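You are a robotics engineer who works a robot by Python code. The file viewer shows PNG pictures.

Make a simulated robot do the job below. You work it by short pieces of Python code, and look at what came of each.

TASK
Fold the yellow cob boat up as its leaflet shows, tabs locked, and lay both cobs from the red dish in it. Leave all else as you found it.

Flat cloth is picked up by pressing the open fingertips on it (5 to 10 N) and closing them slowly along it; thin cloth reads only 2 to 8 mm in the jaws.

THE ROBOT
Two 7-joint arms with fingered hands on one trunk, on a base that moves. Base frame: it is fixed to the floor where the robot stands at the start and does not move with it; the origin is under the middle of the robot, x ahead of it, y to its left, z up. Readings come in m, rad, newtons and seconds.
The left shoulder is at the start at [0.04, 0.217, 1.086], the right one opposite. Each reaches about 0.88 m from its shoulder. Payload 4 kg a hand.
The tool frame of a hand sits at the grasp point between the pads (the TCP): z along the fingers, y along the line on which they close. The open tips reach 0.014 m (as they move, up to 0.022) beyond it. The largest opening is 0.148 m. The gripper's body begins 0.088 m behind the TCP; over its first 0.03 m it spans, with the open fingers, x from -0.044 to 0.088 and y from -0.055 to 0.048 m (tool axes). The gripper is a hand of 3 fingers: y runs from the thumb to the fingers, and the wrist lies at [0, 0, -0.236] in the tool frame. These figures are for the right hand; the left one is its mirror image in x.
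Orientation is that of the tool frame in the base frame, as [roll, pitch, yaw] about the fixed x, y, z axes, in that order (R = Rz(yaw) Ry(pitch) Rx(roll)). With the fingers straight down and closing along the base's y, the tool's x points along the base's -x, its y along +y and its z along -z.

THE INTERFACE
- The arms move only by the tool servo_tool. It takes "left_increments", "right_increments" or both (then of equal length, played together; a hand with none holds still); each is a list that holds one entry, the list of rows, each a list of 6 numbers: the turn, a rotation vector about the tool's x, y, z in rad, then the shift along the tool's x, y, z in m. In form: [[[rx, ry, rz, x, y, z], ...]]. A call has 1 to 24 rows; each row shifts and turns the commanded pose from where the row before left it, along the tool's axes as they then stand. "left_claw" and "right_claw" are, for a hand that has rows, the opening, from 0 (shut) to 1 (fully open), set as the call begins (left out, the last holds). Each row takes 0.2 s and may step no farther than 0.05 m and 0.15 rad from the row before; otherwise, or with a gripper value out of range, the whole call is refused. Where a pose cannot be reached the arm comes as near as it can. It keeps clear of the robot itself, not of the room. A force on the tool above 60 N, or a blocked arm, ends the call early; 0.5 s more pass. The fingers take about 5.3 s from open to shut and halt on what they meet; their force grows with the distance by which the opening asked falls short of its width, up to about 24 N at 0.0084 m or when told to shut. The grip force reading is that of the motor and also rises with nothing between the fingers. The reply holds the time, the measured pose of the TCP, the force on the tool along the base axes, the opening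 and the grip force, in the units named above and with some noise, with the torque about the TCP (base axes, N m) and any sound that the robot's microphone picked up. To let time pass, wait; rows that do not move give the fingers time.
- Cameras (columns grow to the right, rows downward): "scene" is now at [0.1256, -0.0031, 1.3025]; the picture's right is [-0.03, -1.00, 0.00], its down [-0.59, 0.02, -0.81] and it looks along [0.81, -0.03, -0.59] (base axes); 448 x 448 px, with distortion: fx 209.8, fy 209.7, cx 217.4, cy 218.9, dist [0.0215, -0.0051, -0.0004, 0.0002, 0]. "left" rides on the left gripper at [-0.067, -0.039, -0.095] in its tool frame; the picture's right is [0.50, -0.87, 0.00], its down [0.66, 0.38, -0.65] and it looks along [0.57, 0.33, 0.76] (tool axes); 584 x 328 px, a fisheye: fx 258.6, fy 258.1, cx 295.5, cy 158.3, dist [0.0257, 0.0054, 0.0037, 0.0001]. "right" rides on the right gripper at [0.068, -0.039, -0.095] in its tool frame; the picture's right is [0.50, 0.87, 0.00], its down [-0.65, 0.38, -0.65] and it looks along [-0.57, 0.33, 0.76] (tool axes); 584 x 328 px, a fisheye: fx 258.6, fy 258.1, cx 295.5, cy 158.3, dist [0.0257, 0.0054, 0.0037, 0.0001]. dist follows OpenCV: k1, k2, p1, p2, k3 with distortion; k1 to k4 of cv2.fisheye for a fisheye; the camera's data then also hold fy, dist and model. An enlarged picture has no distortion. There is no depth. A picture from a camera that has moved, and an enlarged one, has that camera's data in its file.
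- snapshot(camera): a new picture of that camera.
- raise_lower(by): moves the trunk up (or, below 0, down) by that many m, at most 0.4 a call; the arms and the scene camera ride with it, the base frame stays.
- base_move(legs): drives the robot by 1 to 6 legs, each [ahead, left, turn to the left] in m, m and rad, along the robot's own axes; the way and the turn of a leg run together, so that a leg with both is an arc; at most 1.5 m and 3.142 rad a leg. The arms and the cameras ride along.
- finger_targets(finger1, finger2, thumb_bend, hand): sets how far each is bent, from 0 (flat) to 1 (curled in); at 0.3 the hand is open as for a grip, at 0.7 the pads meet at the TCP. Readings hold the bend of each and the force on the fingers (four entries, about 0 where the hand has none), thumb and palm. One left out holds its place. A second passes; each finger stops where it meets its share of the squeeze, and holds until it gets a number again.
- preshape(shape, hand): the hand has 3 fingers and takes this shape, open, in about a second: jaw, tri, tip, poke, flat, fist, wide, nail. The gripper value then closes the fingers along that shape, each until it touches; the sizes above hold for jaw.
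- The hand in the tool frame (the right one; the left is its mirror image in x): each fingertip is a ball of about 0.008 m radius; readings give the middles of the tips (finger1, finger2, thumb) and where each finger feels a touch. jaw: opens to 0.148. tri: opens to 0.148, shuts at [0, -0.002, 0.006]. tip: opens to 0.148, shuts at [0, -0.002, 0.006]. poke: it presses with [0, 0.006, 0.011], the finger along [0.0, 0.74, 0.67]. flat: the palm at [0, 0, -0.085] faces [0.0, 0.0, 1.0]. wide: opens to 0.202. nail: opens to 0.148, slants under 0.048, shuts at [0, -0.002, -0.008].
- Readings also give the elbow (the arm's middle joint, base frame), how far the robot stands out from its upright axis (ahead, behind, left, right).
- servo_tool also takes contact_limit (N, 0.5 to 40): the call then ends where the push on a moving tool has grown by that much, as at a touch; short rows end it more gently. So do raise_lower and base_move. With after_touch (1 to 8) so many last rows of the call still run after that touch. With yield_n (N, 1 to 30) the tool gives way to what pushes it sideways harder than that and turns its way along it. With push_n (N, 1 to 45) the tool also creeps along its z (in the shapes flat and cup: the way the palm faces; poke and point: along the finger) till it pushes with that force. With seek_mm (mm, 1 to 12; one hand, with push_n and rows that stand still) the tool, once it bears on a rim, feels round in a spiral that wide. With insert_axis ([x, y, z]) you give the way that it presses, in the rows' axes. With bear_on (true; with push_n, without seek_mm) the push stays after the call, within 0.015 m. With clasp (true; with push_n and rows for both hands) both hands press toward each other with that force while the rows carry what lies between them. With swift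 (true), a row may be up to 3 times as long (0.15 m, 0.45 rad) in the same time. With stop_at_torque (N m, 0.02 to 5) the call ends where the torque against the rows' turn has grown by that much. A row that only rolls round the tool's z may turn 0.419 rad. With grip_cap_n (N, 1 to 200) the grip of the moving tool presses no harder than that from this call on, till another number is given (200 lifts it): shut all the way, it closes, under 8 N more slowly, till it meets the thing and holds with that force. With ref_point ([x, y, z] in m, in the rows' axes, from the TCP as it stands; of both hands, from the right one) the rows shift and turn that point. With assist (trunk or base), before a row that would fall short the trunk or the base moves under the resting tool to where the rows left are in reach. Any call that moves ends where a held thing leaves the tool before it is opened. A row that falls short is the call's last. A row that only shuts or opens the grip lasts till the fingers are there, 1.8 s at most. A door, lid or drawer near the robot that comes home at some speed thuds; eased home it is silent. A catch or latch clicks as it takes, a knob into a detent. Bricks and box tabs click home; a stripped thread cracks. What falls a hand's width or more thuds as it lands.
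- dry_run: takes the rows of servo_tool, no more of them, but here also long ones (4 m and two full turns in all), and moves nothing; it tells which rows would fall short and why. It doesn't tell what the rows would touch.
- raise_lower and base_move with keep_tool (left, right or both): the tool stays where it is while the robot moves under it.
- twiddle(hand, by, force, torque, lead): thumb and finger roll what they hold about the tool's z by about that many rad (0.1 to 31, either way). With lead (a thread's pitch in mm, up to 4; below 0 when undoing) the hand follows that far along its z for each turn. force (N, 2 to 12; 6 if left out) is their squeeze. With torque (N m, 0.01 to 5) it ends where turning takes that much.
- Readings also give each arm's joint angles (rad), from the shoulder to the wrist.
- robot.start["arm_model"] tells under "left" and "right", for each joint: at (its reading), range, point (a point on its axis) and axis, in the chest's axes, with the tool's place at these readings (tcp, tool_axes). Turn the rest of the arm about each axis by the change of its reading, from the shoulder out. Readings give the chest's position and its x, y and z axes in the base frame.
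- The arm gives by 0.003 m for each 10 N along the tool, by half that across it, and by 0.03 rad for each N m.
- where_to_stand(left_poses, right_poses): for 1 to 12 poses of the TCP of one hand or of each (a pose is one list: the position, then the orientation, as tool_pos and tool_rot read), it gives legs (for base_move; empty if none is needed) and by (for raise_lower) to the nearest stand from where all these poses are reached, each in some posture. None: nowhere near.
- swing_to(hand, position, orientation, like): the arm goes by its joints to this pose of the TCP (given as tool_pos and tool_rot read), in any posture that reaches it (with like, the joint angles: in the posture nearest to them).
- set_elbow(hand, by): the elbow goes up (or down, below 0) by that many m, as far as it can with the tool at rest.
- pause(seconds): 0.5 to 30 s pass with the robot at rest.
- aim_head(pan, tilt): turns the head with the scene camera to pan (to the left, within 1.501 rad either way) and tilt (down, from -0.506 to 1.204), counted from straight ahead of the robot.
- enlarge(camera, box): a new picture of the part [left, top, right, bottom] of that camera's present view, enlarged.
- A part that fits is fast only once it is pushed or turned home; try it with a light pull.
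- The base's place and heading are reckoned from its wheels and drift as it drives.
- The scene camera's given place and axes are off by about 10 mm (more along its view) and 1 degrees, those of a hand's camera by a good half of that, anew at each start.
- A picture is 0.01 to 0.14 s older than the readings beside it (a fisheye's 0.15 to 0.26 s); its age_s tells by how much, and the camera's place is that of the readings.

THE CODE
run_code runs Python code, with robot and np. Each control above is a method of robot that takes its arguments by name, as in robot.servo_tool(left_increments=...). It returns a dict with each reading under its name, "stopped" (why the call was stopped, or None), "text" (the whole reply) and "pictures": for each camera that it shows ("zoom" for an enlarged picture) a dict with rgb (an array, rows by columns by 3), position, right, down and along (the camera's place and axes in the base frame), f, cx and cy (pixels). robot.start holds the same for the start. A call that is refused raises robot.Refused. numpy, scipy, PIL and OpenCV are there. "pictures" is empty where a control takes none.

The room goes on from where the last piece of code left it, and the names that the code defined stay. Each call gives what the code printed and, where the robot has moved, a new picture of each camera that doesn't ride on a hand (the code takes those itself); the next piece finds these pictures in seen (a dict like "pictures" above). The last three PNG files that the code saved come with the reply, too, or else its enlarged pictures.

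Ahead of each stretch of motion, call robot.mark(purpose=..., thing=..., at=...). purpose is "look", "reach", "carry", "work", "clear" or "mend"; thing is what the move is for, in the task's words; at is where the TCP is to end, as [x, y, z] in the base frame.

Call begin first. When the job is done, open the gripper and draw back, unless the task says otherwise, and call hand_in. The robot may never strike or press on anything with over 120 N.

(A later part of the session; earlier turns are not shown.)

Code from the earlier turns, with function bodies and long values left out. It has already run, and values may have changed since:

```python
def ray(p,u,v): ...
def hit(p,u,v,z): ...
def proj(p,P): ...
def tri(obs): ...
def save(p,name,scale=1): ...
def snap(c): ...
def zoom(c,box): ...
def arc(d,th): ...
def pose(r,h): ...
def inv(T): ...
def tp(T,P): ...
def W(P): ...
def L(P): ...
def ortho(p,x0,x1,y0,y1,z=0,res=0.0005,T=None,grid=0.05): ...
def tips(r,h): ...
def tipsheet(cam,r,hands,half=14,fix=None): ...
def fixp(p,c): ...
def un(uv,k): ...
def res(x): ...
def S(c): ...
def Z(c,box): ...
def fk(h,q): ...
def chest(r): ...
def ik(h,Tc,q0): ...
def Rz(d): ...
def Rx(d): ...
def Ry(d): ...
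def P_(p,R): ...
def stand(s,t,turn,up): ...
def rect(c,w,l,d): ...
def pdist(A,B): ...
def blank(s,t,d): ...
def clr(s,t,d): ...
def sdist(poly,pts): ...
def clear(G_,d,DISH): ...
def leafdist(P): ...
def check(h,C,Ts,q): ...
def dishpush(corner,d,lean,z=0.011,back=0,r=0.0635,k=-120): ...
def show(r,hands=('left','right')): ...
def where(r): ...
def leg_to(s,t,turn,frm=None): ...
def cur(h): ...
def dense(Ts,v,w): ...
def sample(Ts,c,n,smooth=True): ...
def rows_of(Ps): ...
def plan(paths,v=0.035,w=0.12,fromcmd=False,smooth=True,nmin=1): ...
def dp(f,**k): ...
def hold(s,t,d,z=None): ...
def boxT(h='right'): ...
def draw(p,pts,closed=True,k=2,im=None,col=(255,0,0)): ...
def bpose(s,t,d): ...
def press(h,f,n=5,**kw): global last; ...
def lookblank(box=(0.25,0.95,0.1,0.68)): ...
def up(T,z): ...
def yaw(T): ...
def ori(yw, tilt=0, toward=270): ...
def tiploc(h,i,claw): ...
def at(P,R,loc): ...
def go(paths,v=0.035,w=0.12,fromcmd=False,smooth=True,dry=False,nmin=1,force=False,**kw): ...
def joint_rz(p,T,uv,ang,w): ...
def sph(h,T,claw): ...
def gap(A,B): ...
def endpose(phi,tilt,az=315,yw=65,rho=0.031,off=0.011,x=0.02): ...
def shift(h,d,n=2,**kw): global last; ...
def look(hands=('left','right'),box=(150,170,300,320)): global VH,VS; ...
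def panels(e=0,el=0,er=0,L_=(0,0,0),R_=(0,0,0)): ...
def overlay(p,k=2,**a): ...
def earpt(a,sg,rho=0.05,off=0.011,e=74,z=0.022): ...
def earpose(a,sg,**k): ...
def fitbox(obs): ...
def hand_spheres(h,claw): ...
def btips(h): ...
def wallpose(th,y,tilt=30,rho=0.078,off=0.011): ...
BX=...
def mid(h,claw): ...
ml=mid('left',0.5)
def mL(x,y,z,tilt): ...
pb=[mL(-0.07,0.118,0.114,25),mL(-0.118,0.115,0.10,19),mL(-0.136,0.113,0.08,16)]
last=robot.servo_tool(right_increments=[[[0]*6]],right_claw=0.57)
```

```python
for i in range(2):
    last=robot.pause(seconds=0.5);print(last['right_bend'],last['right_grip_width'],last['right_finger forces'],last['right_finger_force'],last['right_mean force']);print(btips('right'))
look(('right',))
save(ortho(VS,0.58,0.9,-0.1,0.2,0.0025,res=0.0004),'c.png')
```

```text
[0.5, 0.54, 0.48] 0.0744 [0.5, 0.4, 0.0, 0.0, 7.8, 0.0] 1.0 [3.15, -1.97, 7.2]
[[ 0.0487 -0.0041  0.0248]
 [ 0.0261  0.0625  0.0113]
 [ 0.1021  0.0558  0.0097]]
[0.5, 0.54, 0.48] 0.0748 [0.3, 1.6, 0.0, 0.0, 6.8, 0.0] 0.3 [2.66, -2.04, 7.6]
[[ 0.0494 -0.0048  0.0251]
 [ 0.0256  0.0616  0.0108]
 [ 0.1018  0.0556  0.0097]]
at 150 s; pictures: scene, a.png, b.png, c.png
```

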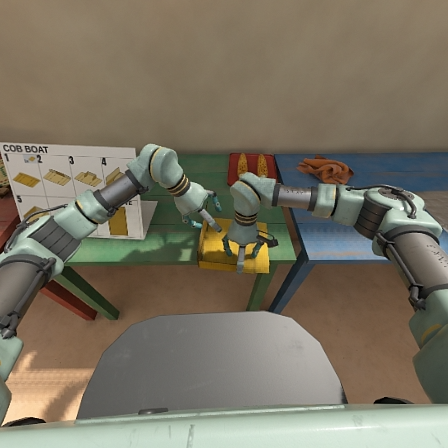

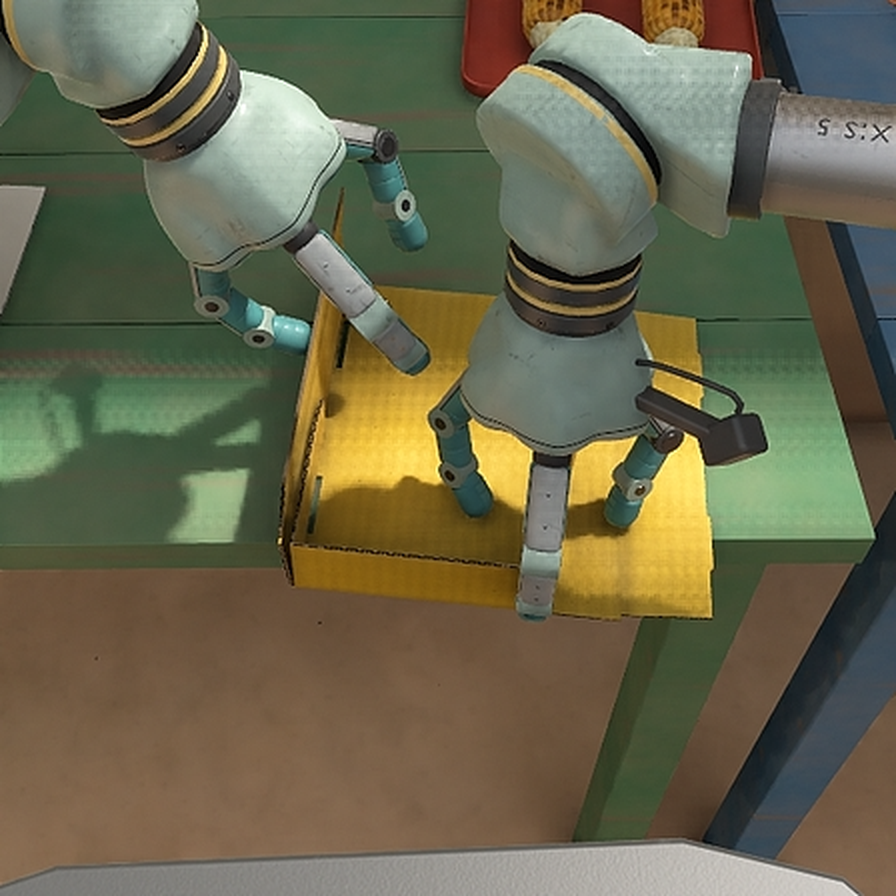

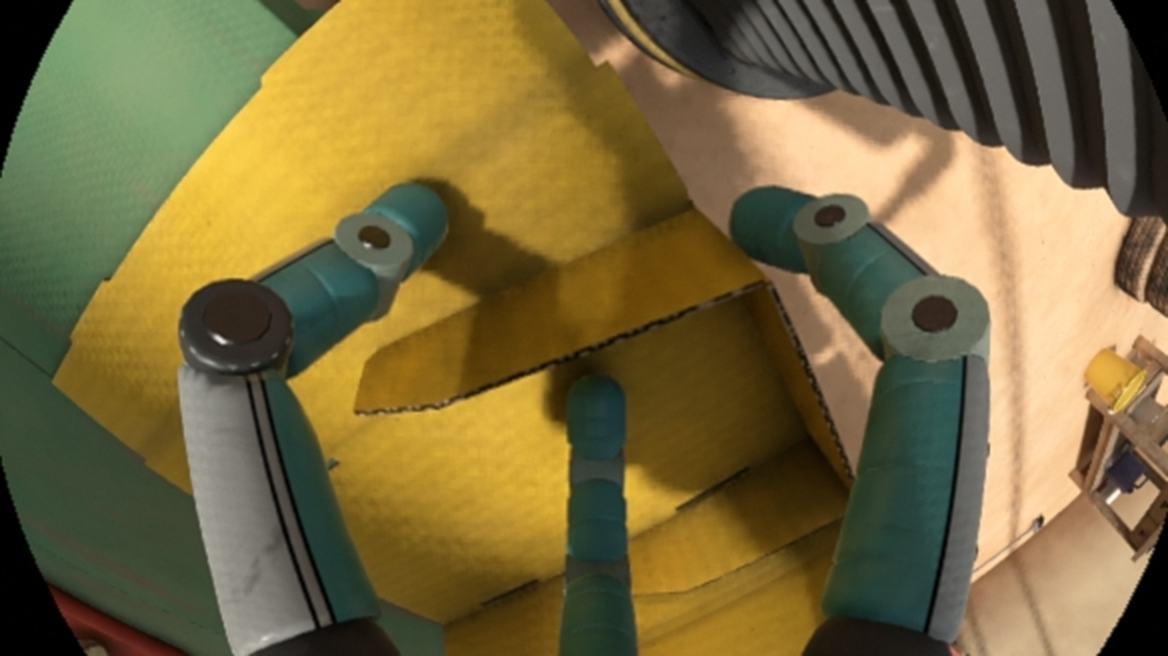

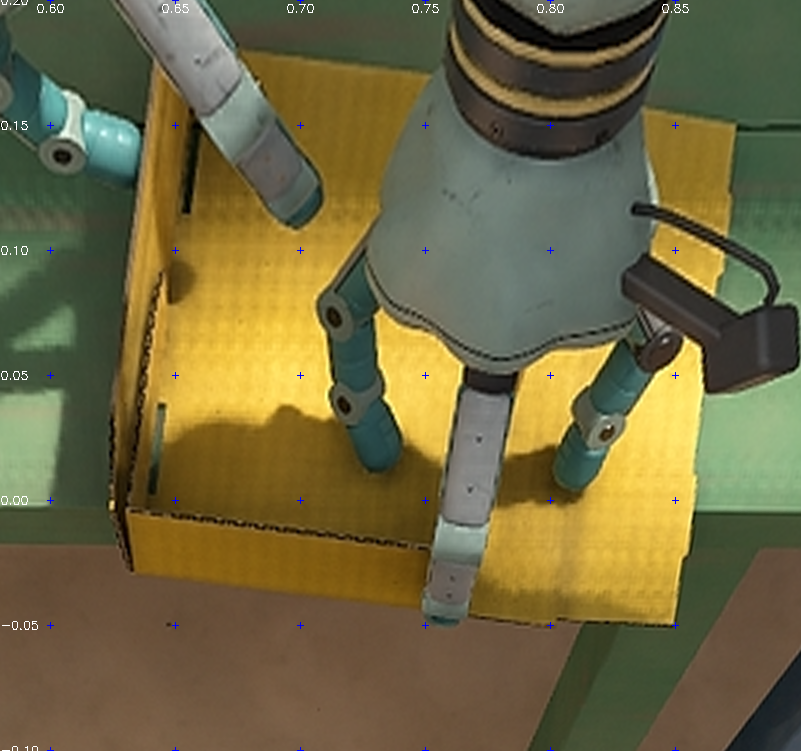

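```python
BX=P_([0.6952,-0.0353,0.001],Rz(-7.0))
T=cur('right');th=L(tips(last,'right'))[2]
Rr=BX[:3,:3]@Ry(-1.6)@BX[:3,:3].T
T2=up(P_(th+Rr@(T[:3,3]-th),Rr@T[:3,:3]),-0.0015)
go({'right':[T2]},nmin=2)
print(btips('right'),btips('left'))
pb=[mL(-0.075,0.10,0.114,25),mL(-0.118,0.092,0.10,19),mL(-0.136,0.088,0.08,16)]
robot.mark(purpose='reach',thing='yellow cob boat (left flap)',at=W(pb[-1][:3,3]).tolist())
go({'left':pb},v=0.018,fromcmd=True)
print(btips('left'),last['right_finger forces'],last['right_bend'])
look()
save(overlay(VS,e=90,er=78,el=89,L_=(65,0,0)),'a.png');save(overlay(VH['left'],e=90,er=78,el=89,L_=(65,0,0)),'b.png')
```

```text
t 150.9 stopped: None
  extra {'left_touch': [[-0.034, 0.0212, 0.0109], None, None], 'right_touch': [[0.0338, 0.0196, 0.0037], [-0.0351, 0.0146, 0.0146], [-0.0049, -0.0533, 0.0143]], "right joints allow a turn about the tool's z of": [1.571, -4.887]}
  right tcp [ 0.7616 -0.0061  0.0212] F [ 3.8 -2.  13.6] w 0.0752 ff [0.6, 8.9, 0.0, 0.0, 6.5, 0.0] q [ 1.3   0.43 -1.6   1.61 -2.17  1.82  1.85] elb [ 1.01 -0.08  0.3 ]
    tips [[0.7552, -0.0509, 0.0262], [0.7317, 0.0163, 0.0107], [0.8077, 0.0093, 0.0106]]
    err [0.0007 0.0012 0.002 ] [-0.0126 -0.0041 -0.0026]
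[[ 0.0615 -0.0082  0.0252]
 [ 0.0299  0.0556  0.0097]
 [ 0.1062  0.0579  0.0096]] [[-0.0709  0.1012  0.0809]
 [-0.0074  0.0696  0.115 ]
 [-0.0175  0.1471  0.1148]]
t 152.9 stopped: None
  extra {'right_touch': [[0.0344, 0.0181, 0.0031], [-0.0339, 0.0142, 0.0133], [-0.0046, -0.0526, 0.0139]], "left joints allow a turn about the tool's z of": [2.793, -3.665]}
  left tcp [0.5479 0.0704 0.0824] F [-0.1 -0.2  0.8] w 0.0748 ff [0.0, 0.0, 0.1, 0.1, 0.1, 0.0] q [ 1.2   0.56 -1.22  1.55 -2.26  1.82 -0.33] elb [ 0.29 -0.12  0.28]
    tips [[0.5071, 0.0754, 0.0644], [0.5666, 0.0283, 0.0832], [0.5754, 0.1059, 0.083]]
    err [ 0.0001 -0.0011  0.0018] [-0.0014  0.0073  0.0015]
[[-0.2001  0.087   0.0634]
 [-0.1353  0.0474  0.0822]
 [-0.1362  0.1256  0.082 ]] [0.5, 8.2, 0.1, 0.1, 6.9, 0.0] [0.5, 0.54, 0.48]
at 153 s; pictures: scene, c.png, a.png, b.png
```

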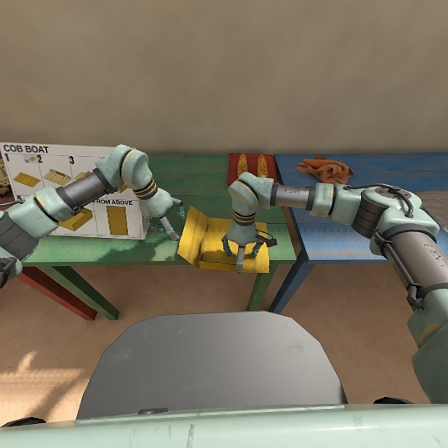

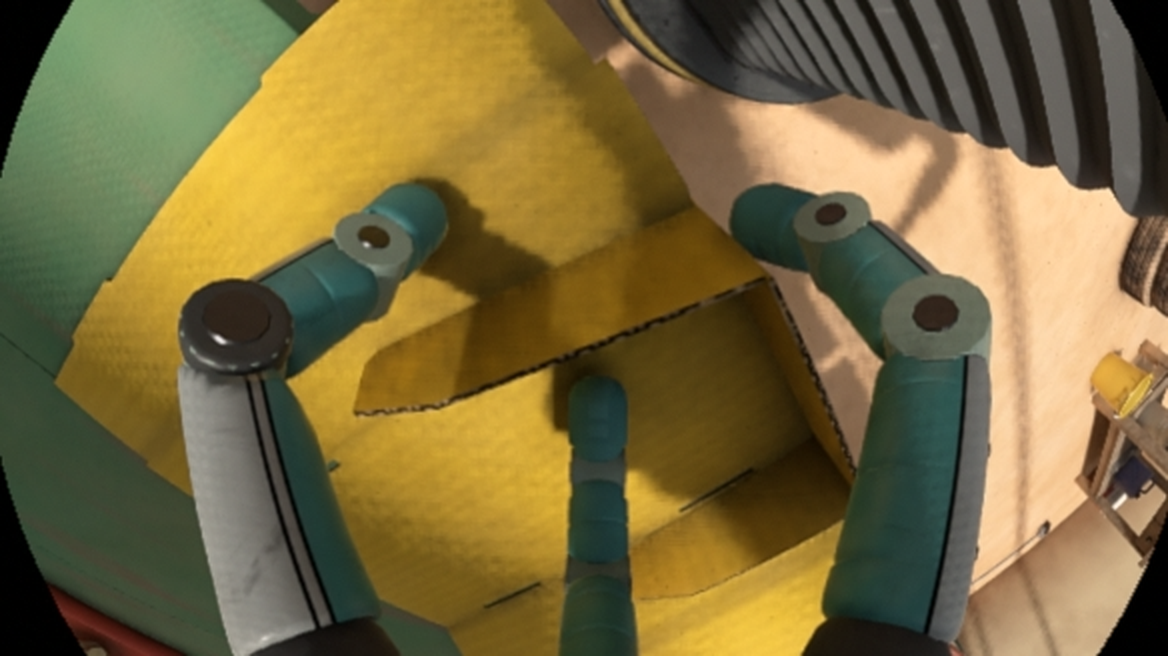

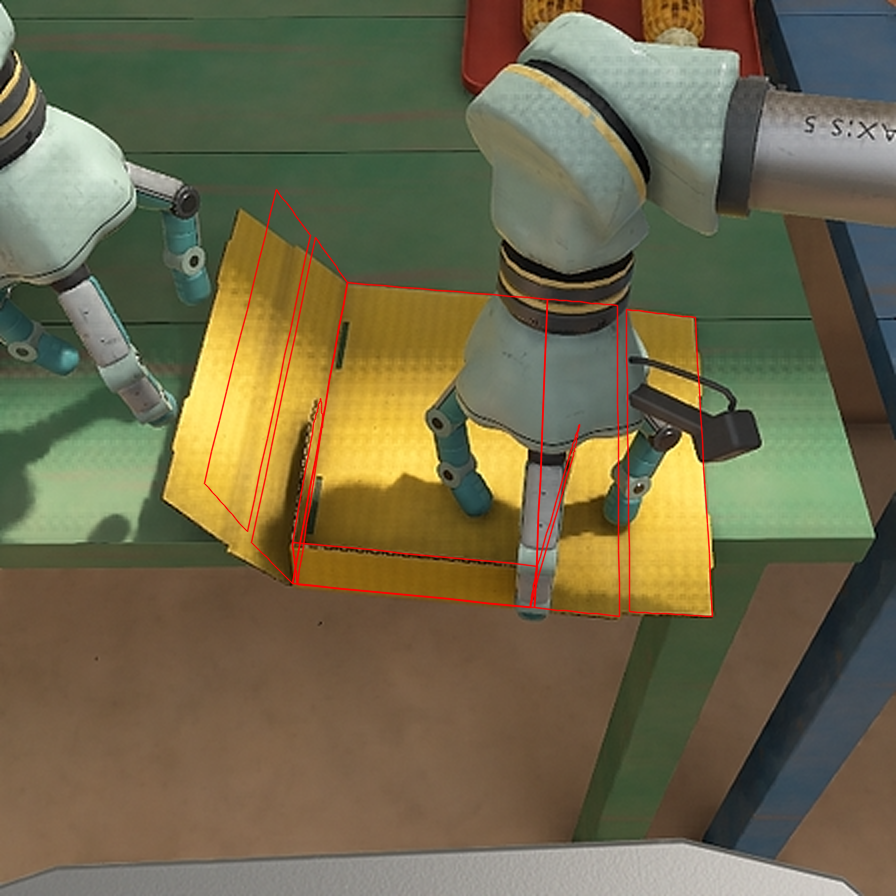

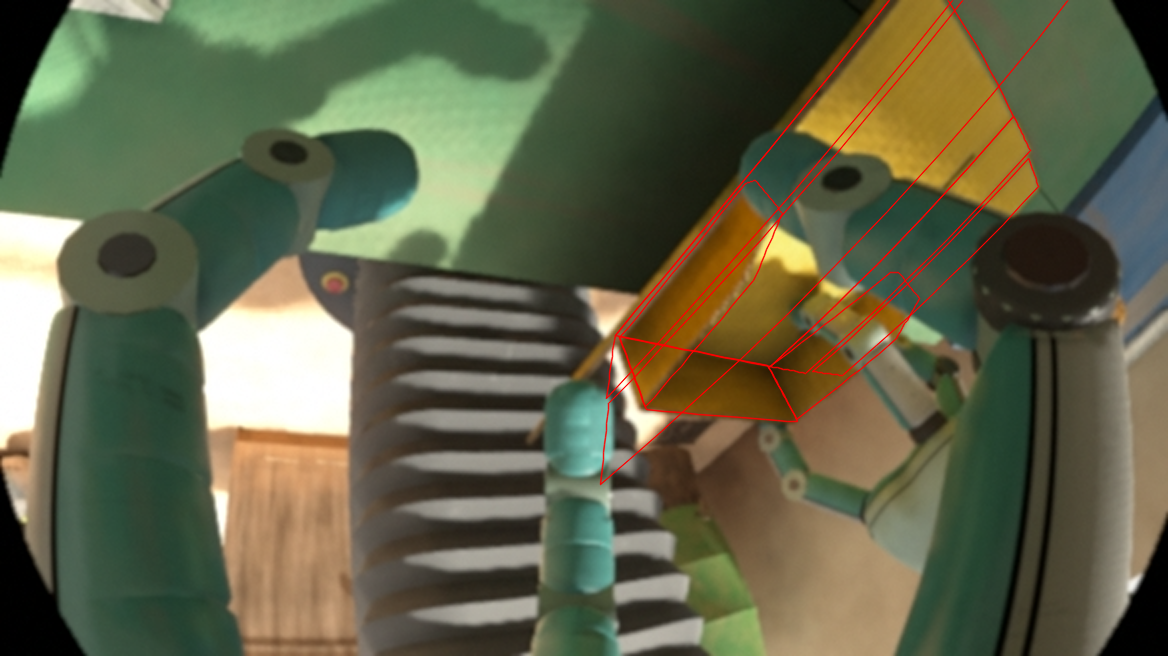

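```python
def rollpt(b,rho=0.031,off=0.011):
    b=np.radians(b);return np.array([-0.0635,0.0445])+0.0055*np.array([np.sin(b/2),np.cos(b/2)])+rho*np.array([np.sin(b),np.cos(b)])+off*np.array([-np.cos(b),np.sin(b)])
YL=0.088
def rollL(b,tilt,**k): x,z=rollpt(b,**k);return mL(x,YL,z,tilt)
pc=[mL(-0.142,YL,0.068,18),mL(-0.136,YL,0.058,20),mL(-0.118,YL,0.063,20),mL(-0.096,YL,0.074,20),rollL(0,19),rollL(30,17),rollL(60,15)]
SR=sph('right',cur('right'),[.5,.41,.56])
print([gap(SR,sph('left',T,.5)) for T in pc+[rollL(90,13),rollL(135,9),rollL(160,4)]])
robot.mark(purpose='work',thing='yellow cob boat (roll the left flap over and lock its tabs)',at=W(rollL(160,4)[:3,3]).tolist())
go({'left':pc},v=0.009,fromcmd=True)
print(btips('left'),last['right_finger forces'],last['right_bend'])
look()
save(overlay(VS,e=90,er=78,el=89,L_=(90,30,30)),'a.png');save(overlay(VH['right'],e=90,er=78,el=89,L_=(90,30,30)),'c.png')
```

```text
[(np.float64(0.1369), (15, 23)), (np.float64(0.1304), (15, 23)), (np.float64(0.113), (15, 23)), (np.float64(0.0932), (15, 23)), (np.float64(0.0747), (15, 23)), (np.float64(0.0586), (38, 36)), (np.float64(0.0403), (38, 38)), (np.float64(0.019), (38, 38)), (np.float64(-0.001), (38, 38)), (np.float64(-0.014), (38, 38))]
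t 156.5 stopped: None
  extra {'left_touch': [None, None, [0.0051, -0.0475, 0.0134]], 'right_touch': [[0.0339, 0.0191, 0.0039], [-0.0334, 0.0156, 0.0131], [-0.0051, -0.0529, 0.0142]], "left joints allow a turn about the tool's z of": [2.967, -3.491]}
  left tcp [0.6428 0.0598 0.0784] F [-1.6  0.6  0.7] w 0.0734 ff [0.1, 0.0, 0.0, 0.0, 2.2, 0.0] q [ 1.22  0.37 -1.27  1.56 -2.33  1.82 -0.13] elb [ 0.35 -0.09  0.28]
    tips [[0.6016, 0.065, 0.0614], [0.6604, 0.0202, 0.0779], [0.6713, 0.0958, 0.0788]]
    err [-0.0009  0.0001  0.0031] [ 0.002  -0.0008  0.0018]
[[-0.1051  0.0881  0.0604]
 [-0.0413  0.0509  0.0769]
 [-0.0397  0.1272  0.0778]] [0.6, 8.2, 0.0, 0.0, 7.0, 0.0] [0.5, 0.54, 0.48]
at 156 s; pictures: scene, b.png, a.png, c.png
```

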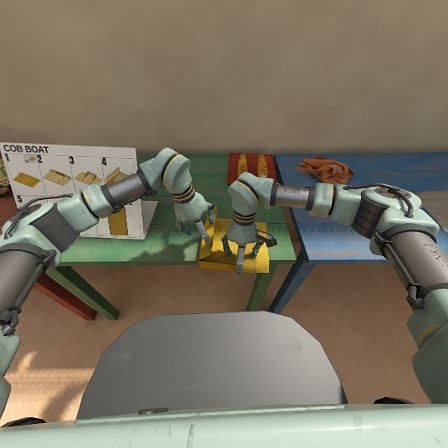

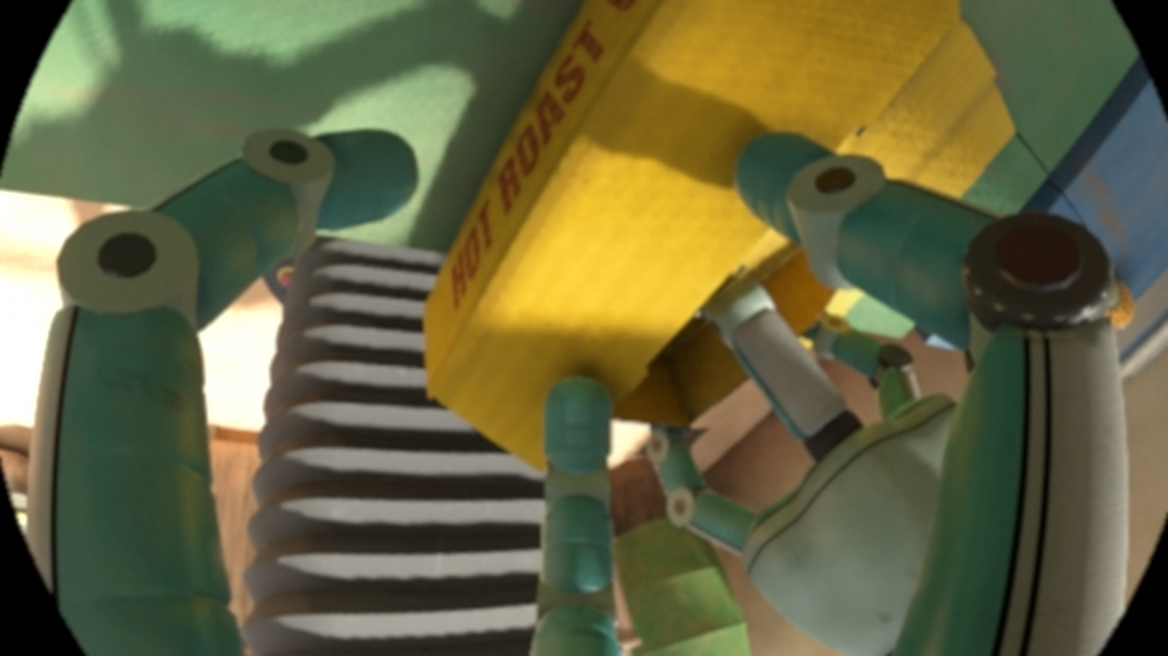

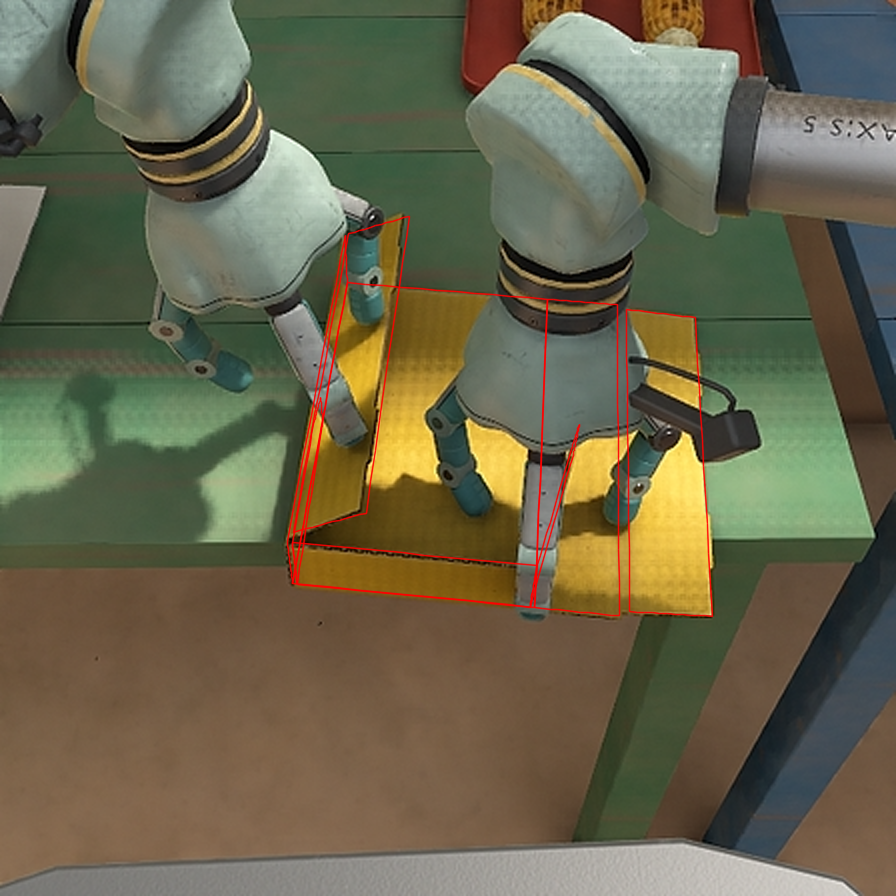

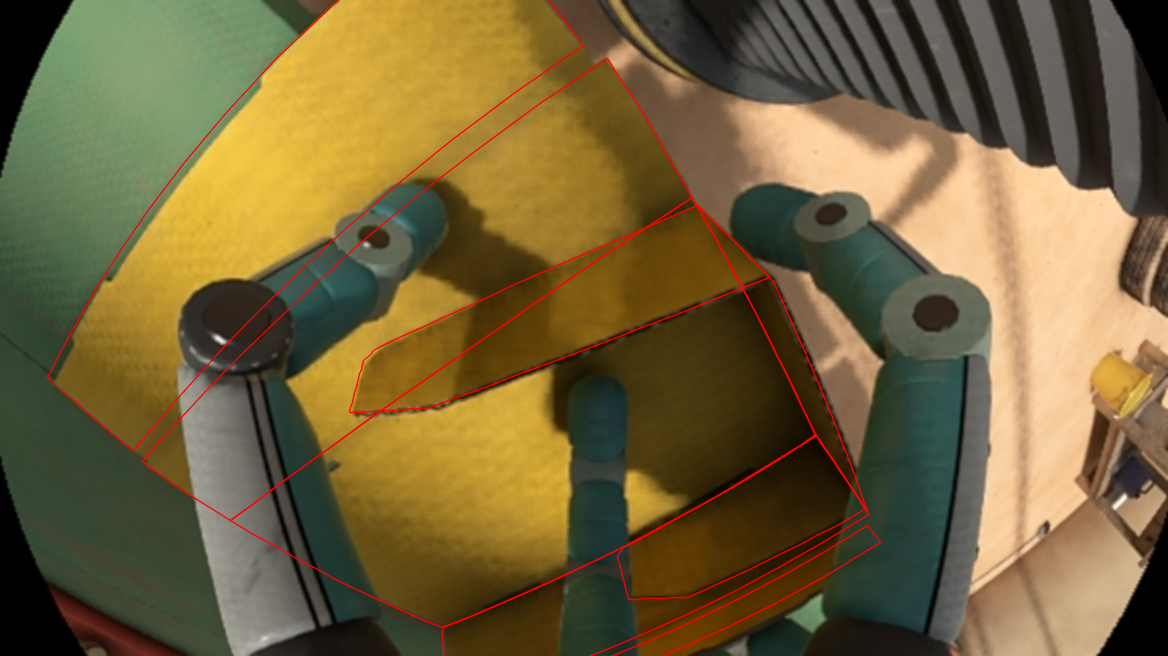

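```python
def mLc(x,y,z,tilt,c): return BX@at([x,y,z],ori(60,tilt,180),mid('left',c))
pd=[mLc(-0.033,0.09,0.066,14,.43),mLc(-0.029,0.092,0.057,12,.35),mLc(-0.0275,0.094,0.046,10,.33),mLc(-0.0275,0.095,0.031,8,.33)]
go({'left':pd},v=0.005,claw={'left':0.33},fromcmd=True)
print(btips('left'),last['right_finger forces'],last['right_bend'])
look()
save(overlay(VS,e=90,er=78,el=89,L_=(90,68,68)),'a.png')
```

```text
t 158.9 stopped: None
  extra {'left_touch': [None, [0.0258, 0.0189, 0.015], None], 'right_touch': [[0.0344, 0.0186, 0.0041], [-0.0341, 0.0147, 0.0143], [-0.0047, -0.0532, 0.0142]], "left joints allow a turn about the tool's z of": [3.142, -3.316]}
  left tcp [0.6624 0.0637 0.0394] F [0.2 0.  3.5] w 0.0477 ff [0.0, 3.0, 0.1, 0.0, 0.0, 0.0] q [ 1.22  0.26 -1.38  1.44 -2.41  1.81 -0.1 ] elb [ 0.39 -0.08  0.27]
    tips [[0.6315, 0.0676, 0.029], [0.6759, 0.0343, 0.0355], [0.6835, 0.0904, 0.0354]]
    err [-0.0003 -0.0007  0.0037] [-0.0025  0.0041 -0.0006]
[[-0.0758  0.0944  0.028 ]
 [-0.0277  0.0667  0.0345]
 [-0.0269  0.1233  0.0344]] [0.6, 7.8, 0.0, 0.0, 6.8, 0.1] [0.5, 0.54, 0.48]
at 159 s; pictures: scene, b.png, c.png, a.png
```

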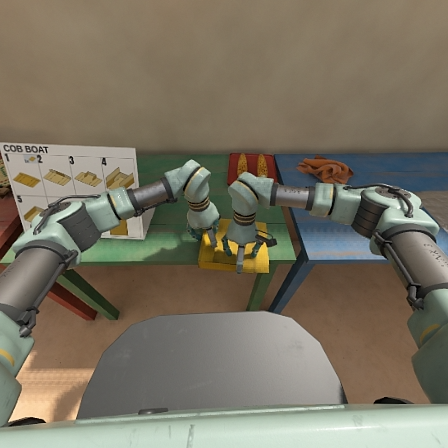

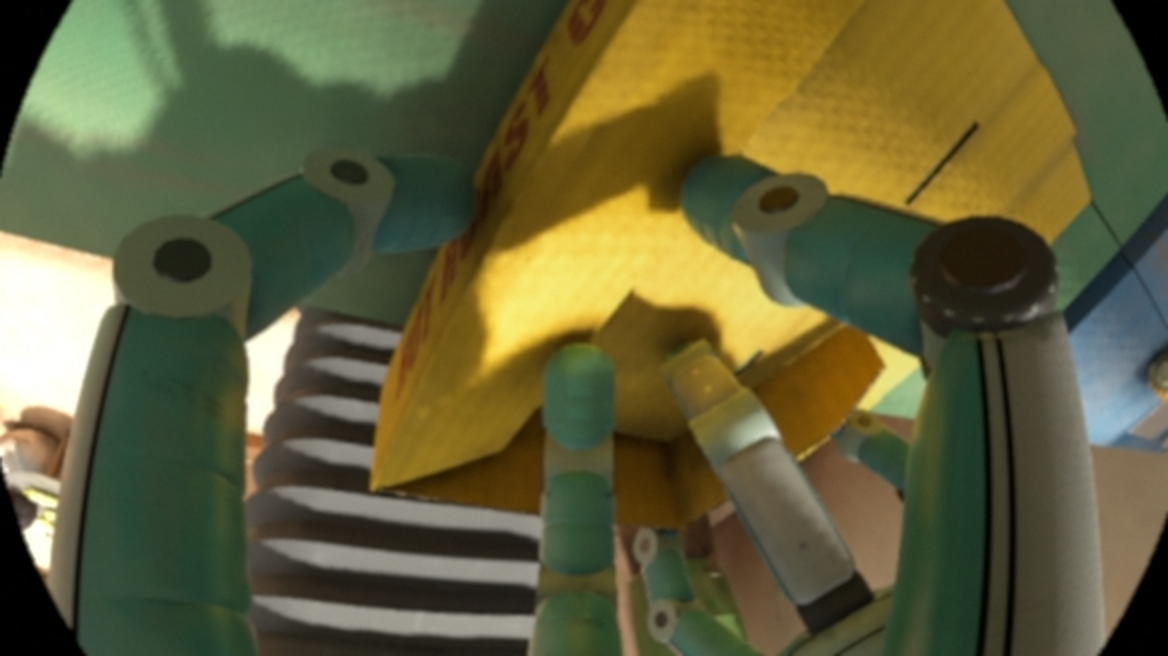

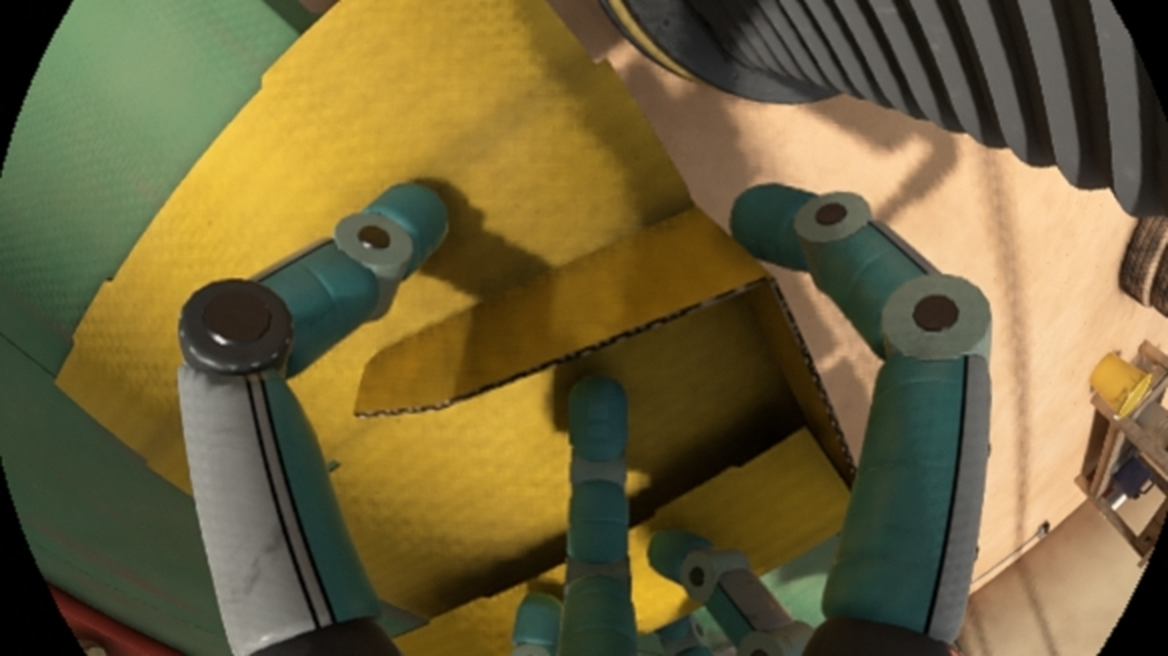

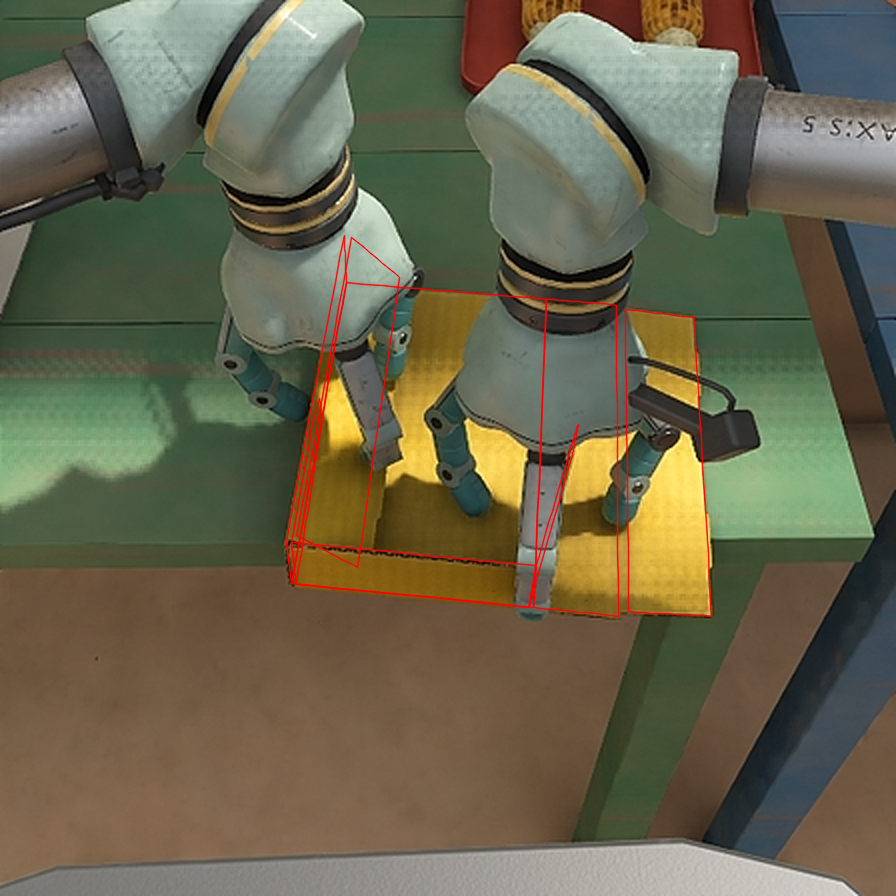

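```python
def cL(x,y,z,tilt): return BX@at([x,y,z],ori(60,tilt,180),np.array([0,0,0.006]))
go({'left':[cL(-0.046,0.095,0.022,6),cL(-0.052,0.095,0.017,5),cL(-0.0566,0.095,0.0155,4)]},nmin=7,claw={'left':0.0},grip_cap_n=15,fromcmd=True)
print(btips('left'),last['left_bend'],last['left_finger_force'],last['right_finger forces'],last['right_bend'])
print([l for l in last['text'].split('\n') if 'sound' in l or 'click' in l])
look()
save(overlay(VS,e=90,er=78,el=89,L_=(90,90,90)),'a.png')
```

```text
t 160.8 stopped: None
  extra {'left_touch': [None, [0.0068, 0.0084, 0.0143], [-0.0048, -0.008, 0.0088]], 'right_touch': [[0.0345, 0.02, 0.0045], [-0.033, 0.0177, 0.013], [-0.0042, -0.051, 0.014]], "left joints allow a turn about the tool's z of": [3.142, -3.316]}
  left tcp [0.6538 0.065  0.0254] F [ 5.8 -0.2  4.6] w 0.0118 ff [0.0, 3.0, 0.0, 0.1, 3.9, 0.1] q [ 1.22  0.25 -1.41  1.42 -2.47  1.85 -0.12] elb [ 0.4  -0.08  0.27]
    tips [[0.6263, 0.069, 0.0183], [0.6601, 0.0564, 0.0191], [0.6617, 0.0744, 0.0184]]
    err [ 0.0036 -0.0009  0.0029] [-0.0007  0.0057  0.0046]
[[-0.0811  0.0951  0.0173]
 [-0.046   0.0867  0.0181]
 [-0.0467  0.1048  0.0174]] [0.59, 0.67, 0.7] 3.0 [0.9, 6.7, 0.0, 0.0, 7.9, 0.1] [0.49, 0.54, 0.48]
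[]
at 161 s; pictures: scene, b.png, c.png, a.png
```

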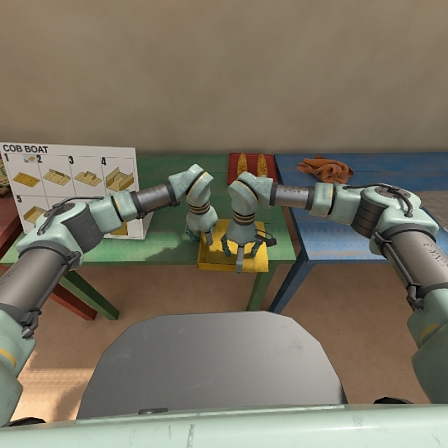

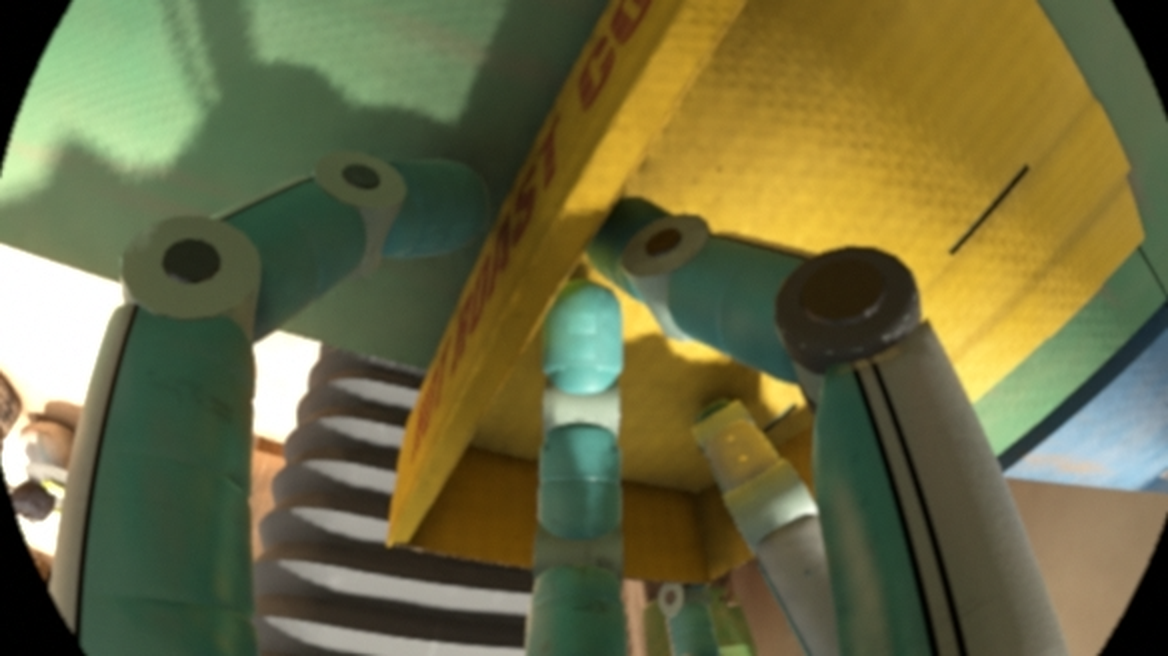

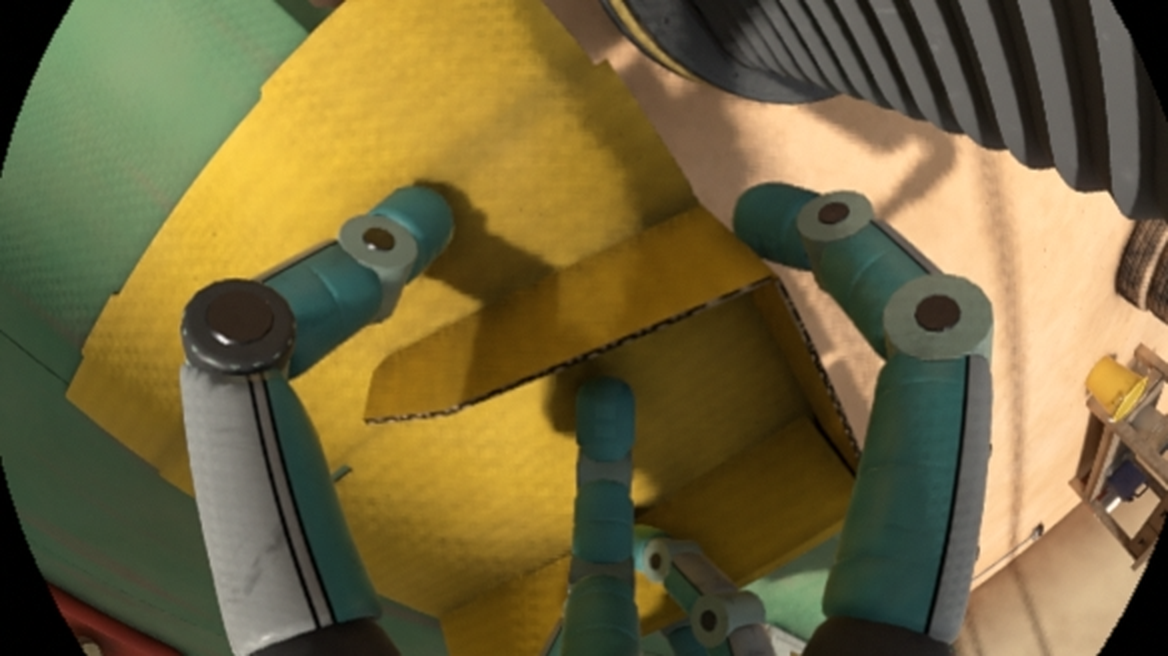

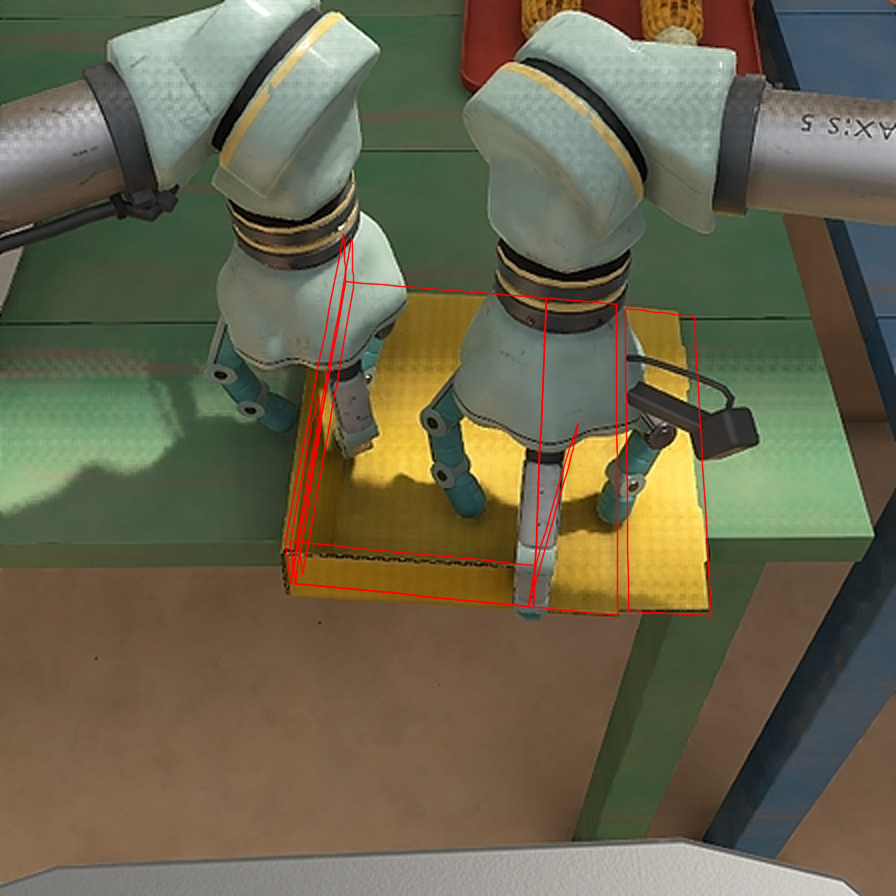

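```python
def snd(): print([l for l in last['text'].split('\n') if any(k in l.lower() for k in ('sound','click','heard','thud'))])
last=robot.servo_tool(left_increments=[[[0]*6]*4],left_claw=0.0,grip_cap_n=20);show(last,['left']);snd()
print(btips('left'),last['left_bend'],last['left_finger_force'],last['right_finger forces'],last['right_bend'])
look()
```

```text
t 161.7 stopped: None
  extra {'left_mean force': [4.38, -2.51, 2.14], 'left_touch': [[-0.0145, 0.0086, 0.0036], None, None], 'right_mean force': [0.01, 1.33, 11.96], 'right_touch': [[0.0354, 0.0201, 0.0041], [-0.0329, 0.0186, 0.0142], [-0.0038, -0.0517, 0.0143]], "left joints allow a turn about the tool's z of": [3.142, -3.316]}
  left tcp [0.6521 0.0641 0.0243] F [4.4 0.4 1.9] w 0.0103 ff [14.3, 0.1, 0.0, 0.1, 0.0, 0.1] q [ 1.22  0.25 -1.41  1.42 -2.46  1.84 -0.12] elb [ 0.4  -0.08  0.27]
    tips [[0.6309, 0.066, 0.0187], [0.6575, 0.0587, 0.0199], [0.6567, 0.0694, 0.0191]]
[]
[[-0.0762  0.0927  0.0177]
 [-0.0489  0.0887  0.0189]
 [-0.051   0.0992  0.0181]] [0.63, 0.71, 0.7] 20.0 [0.8, 7.0, 0.0, 0.0, 6.3, 0.0] [0.49, 0.54, 0.48]
at 162 s; pictures: scene, a.png, b.png, c.png
```

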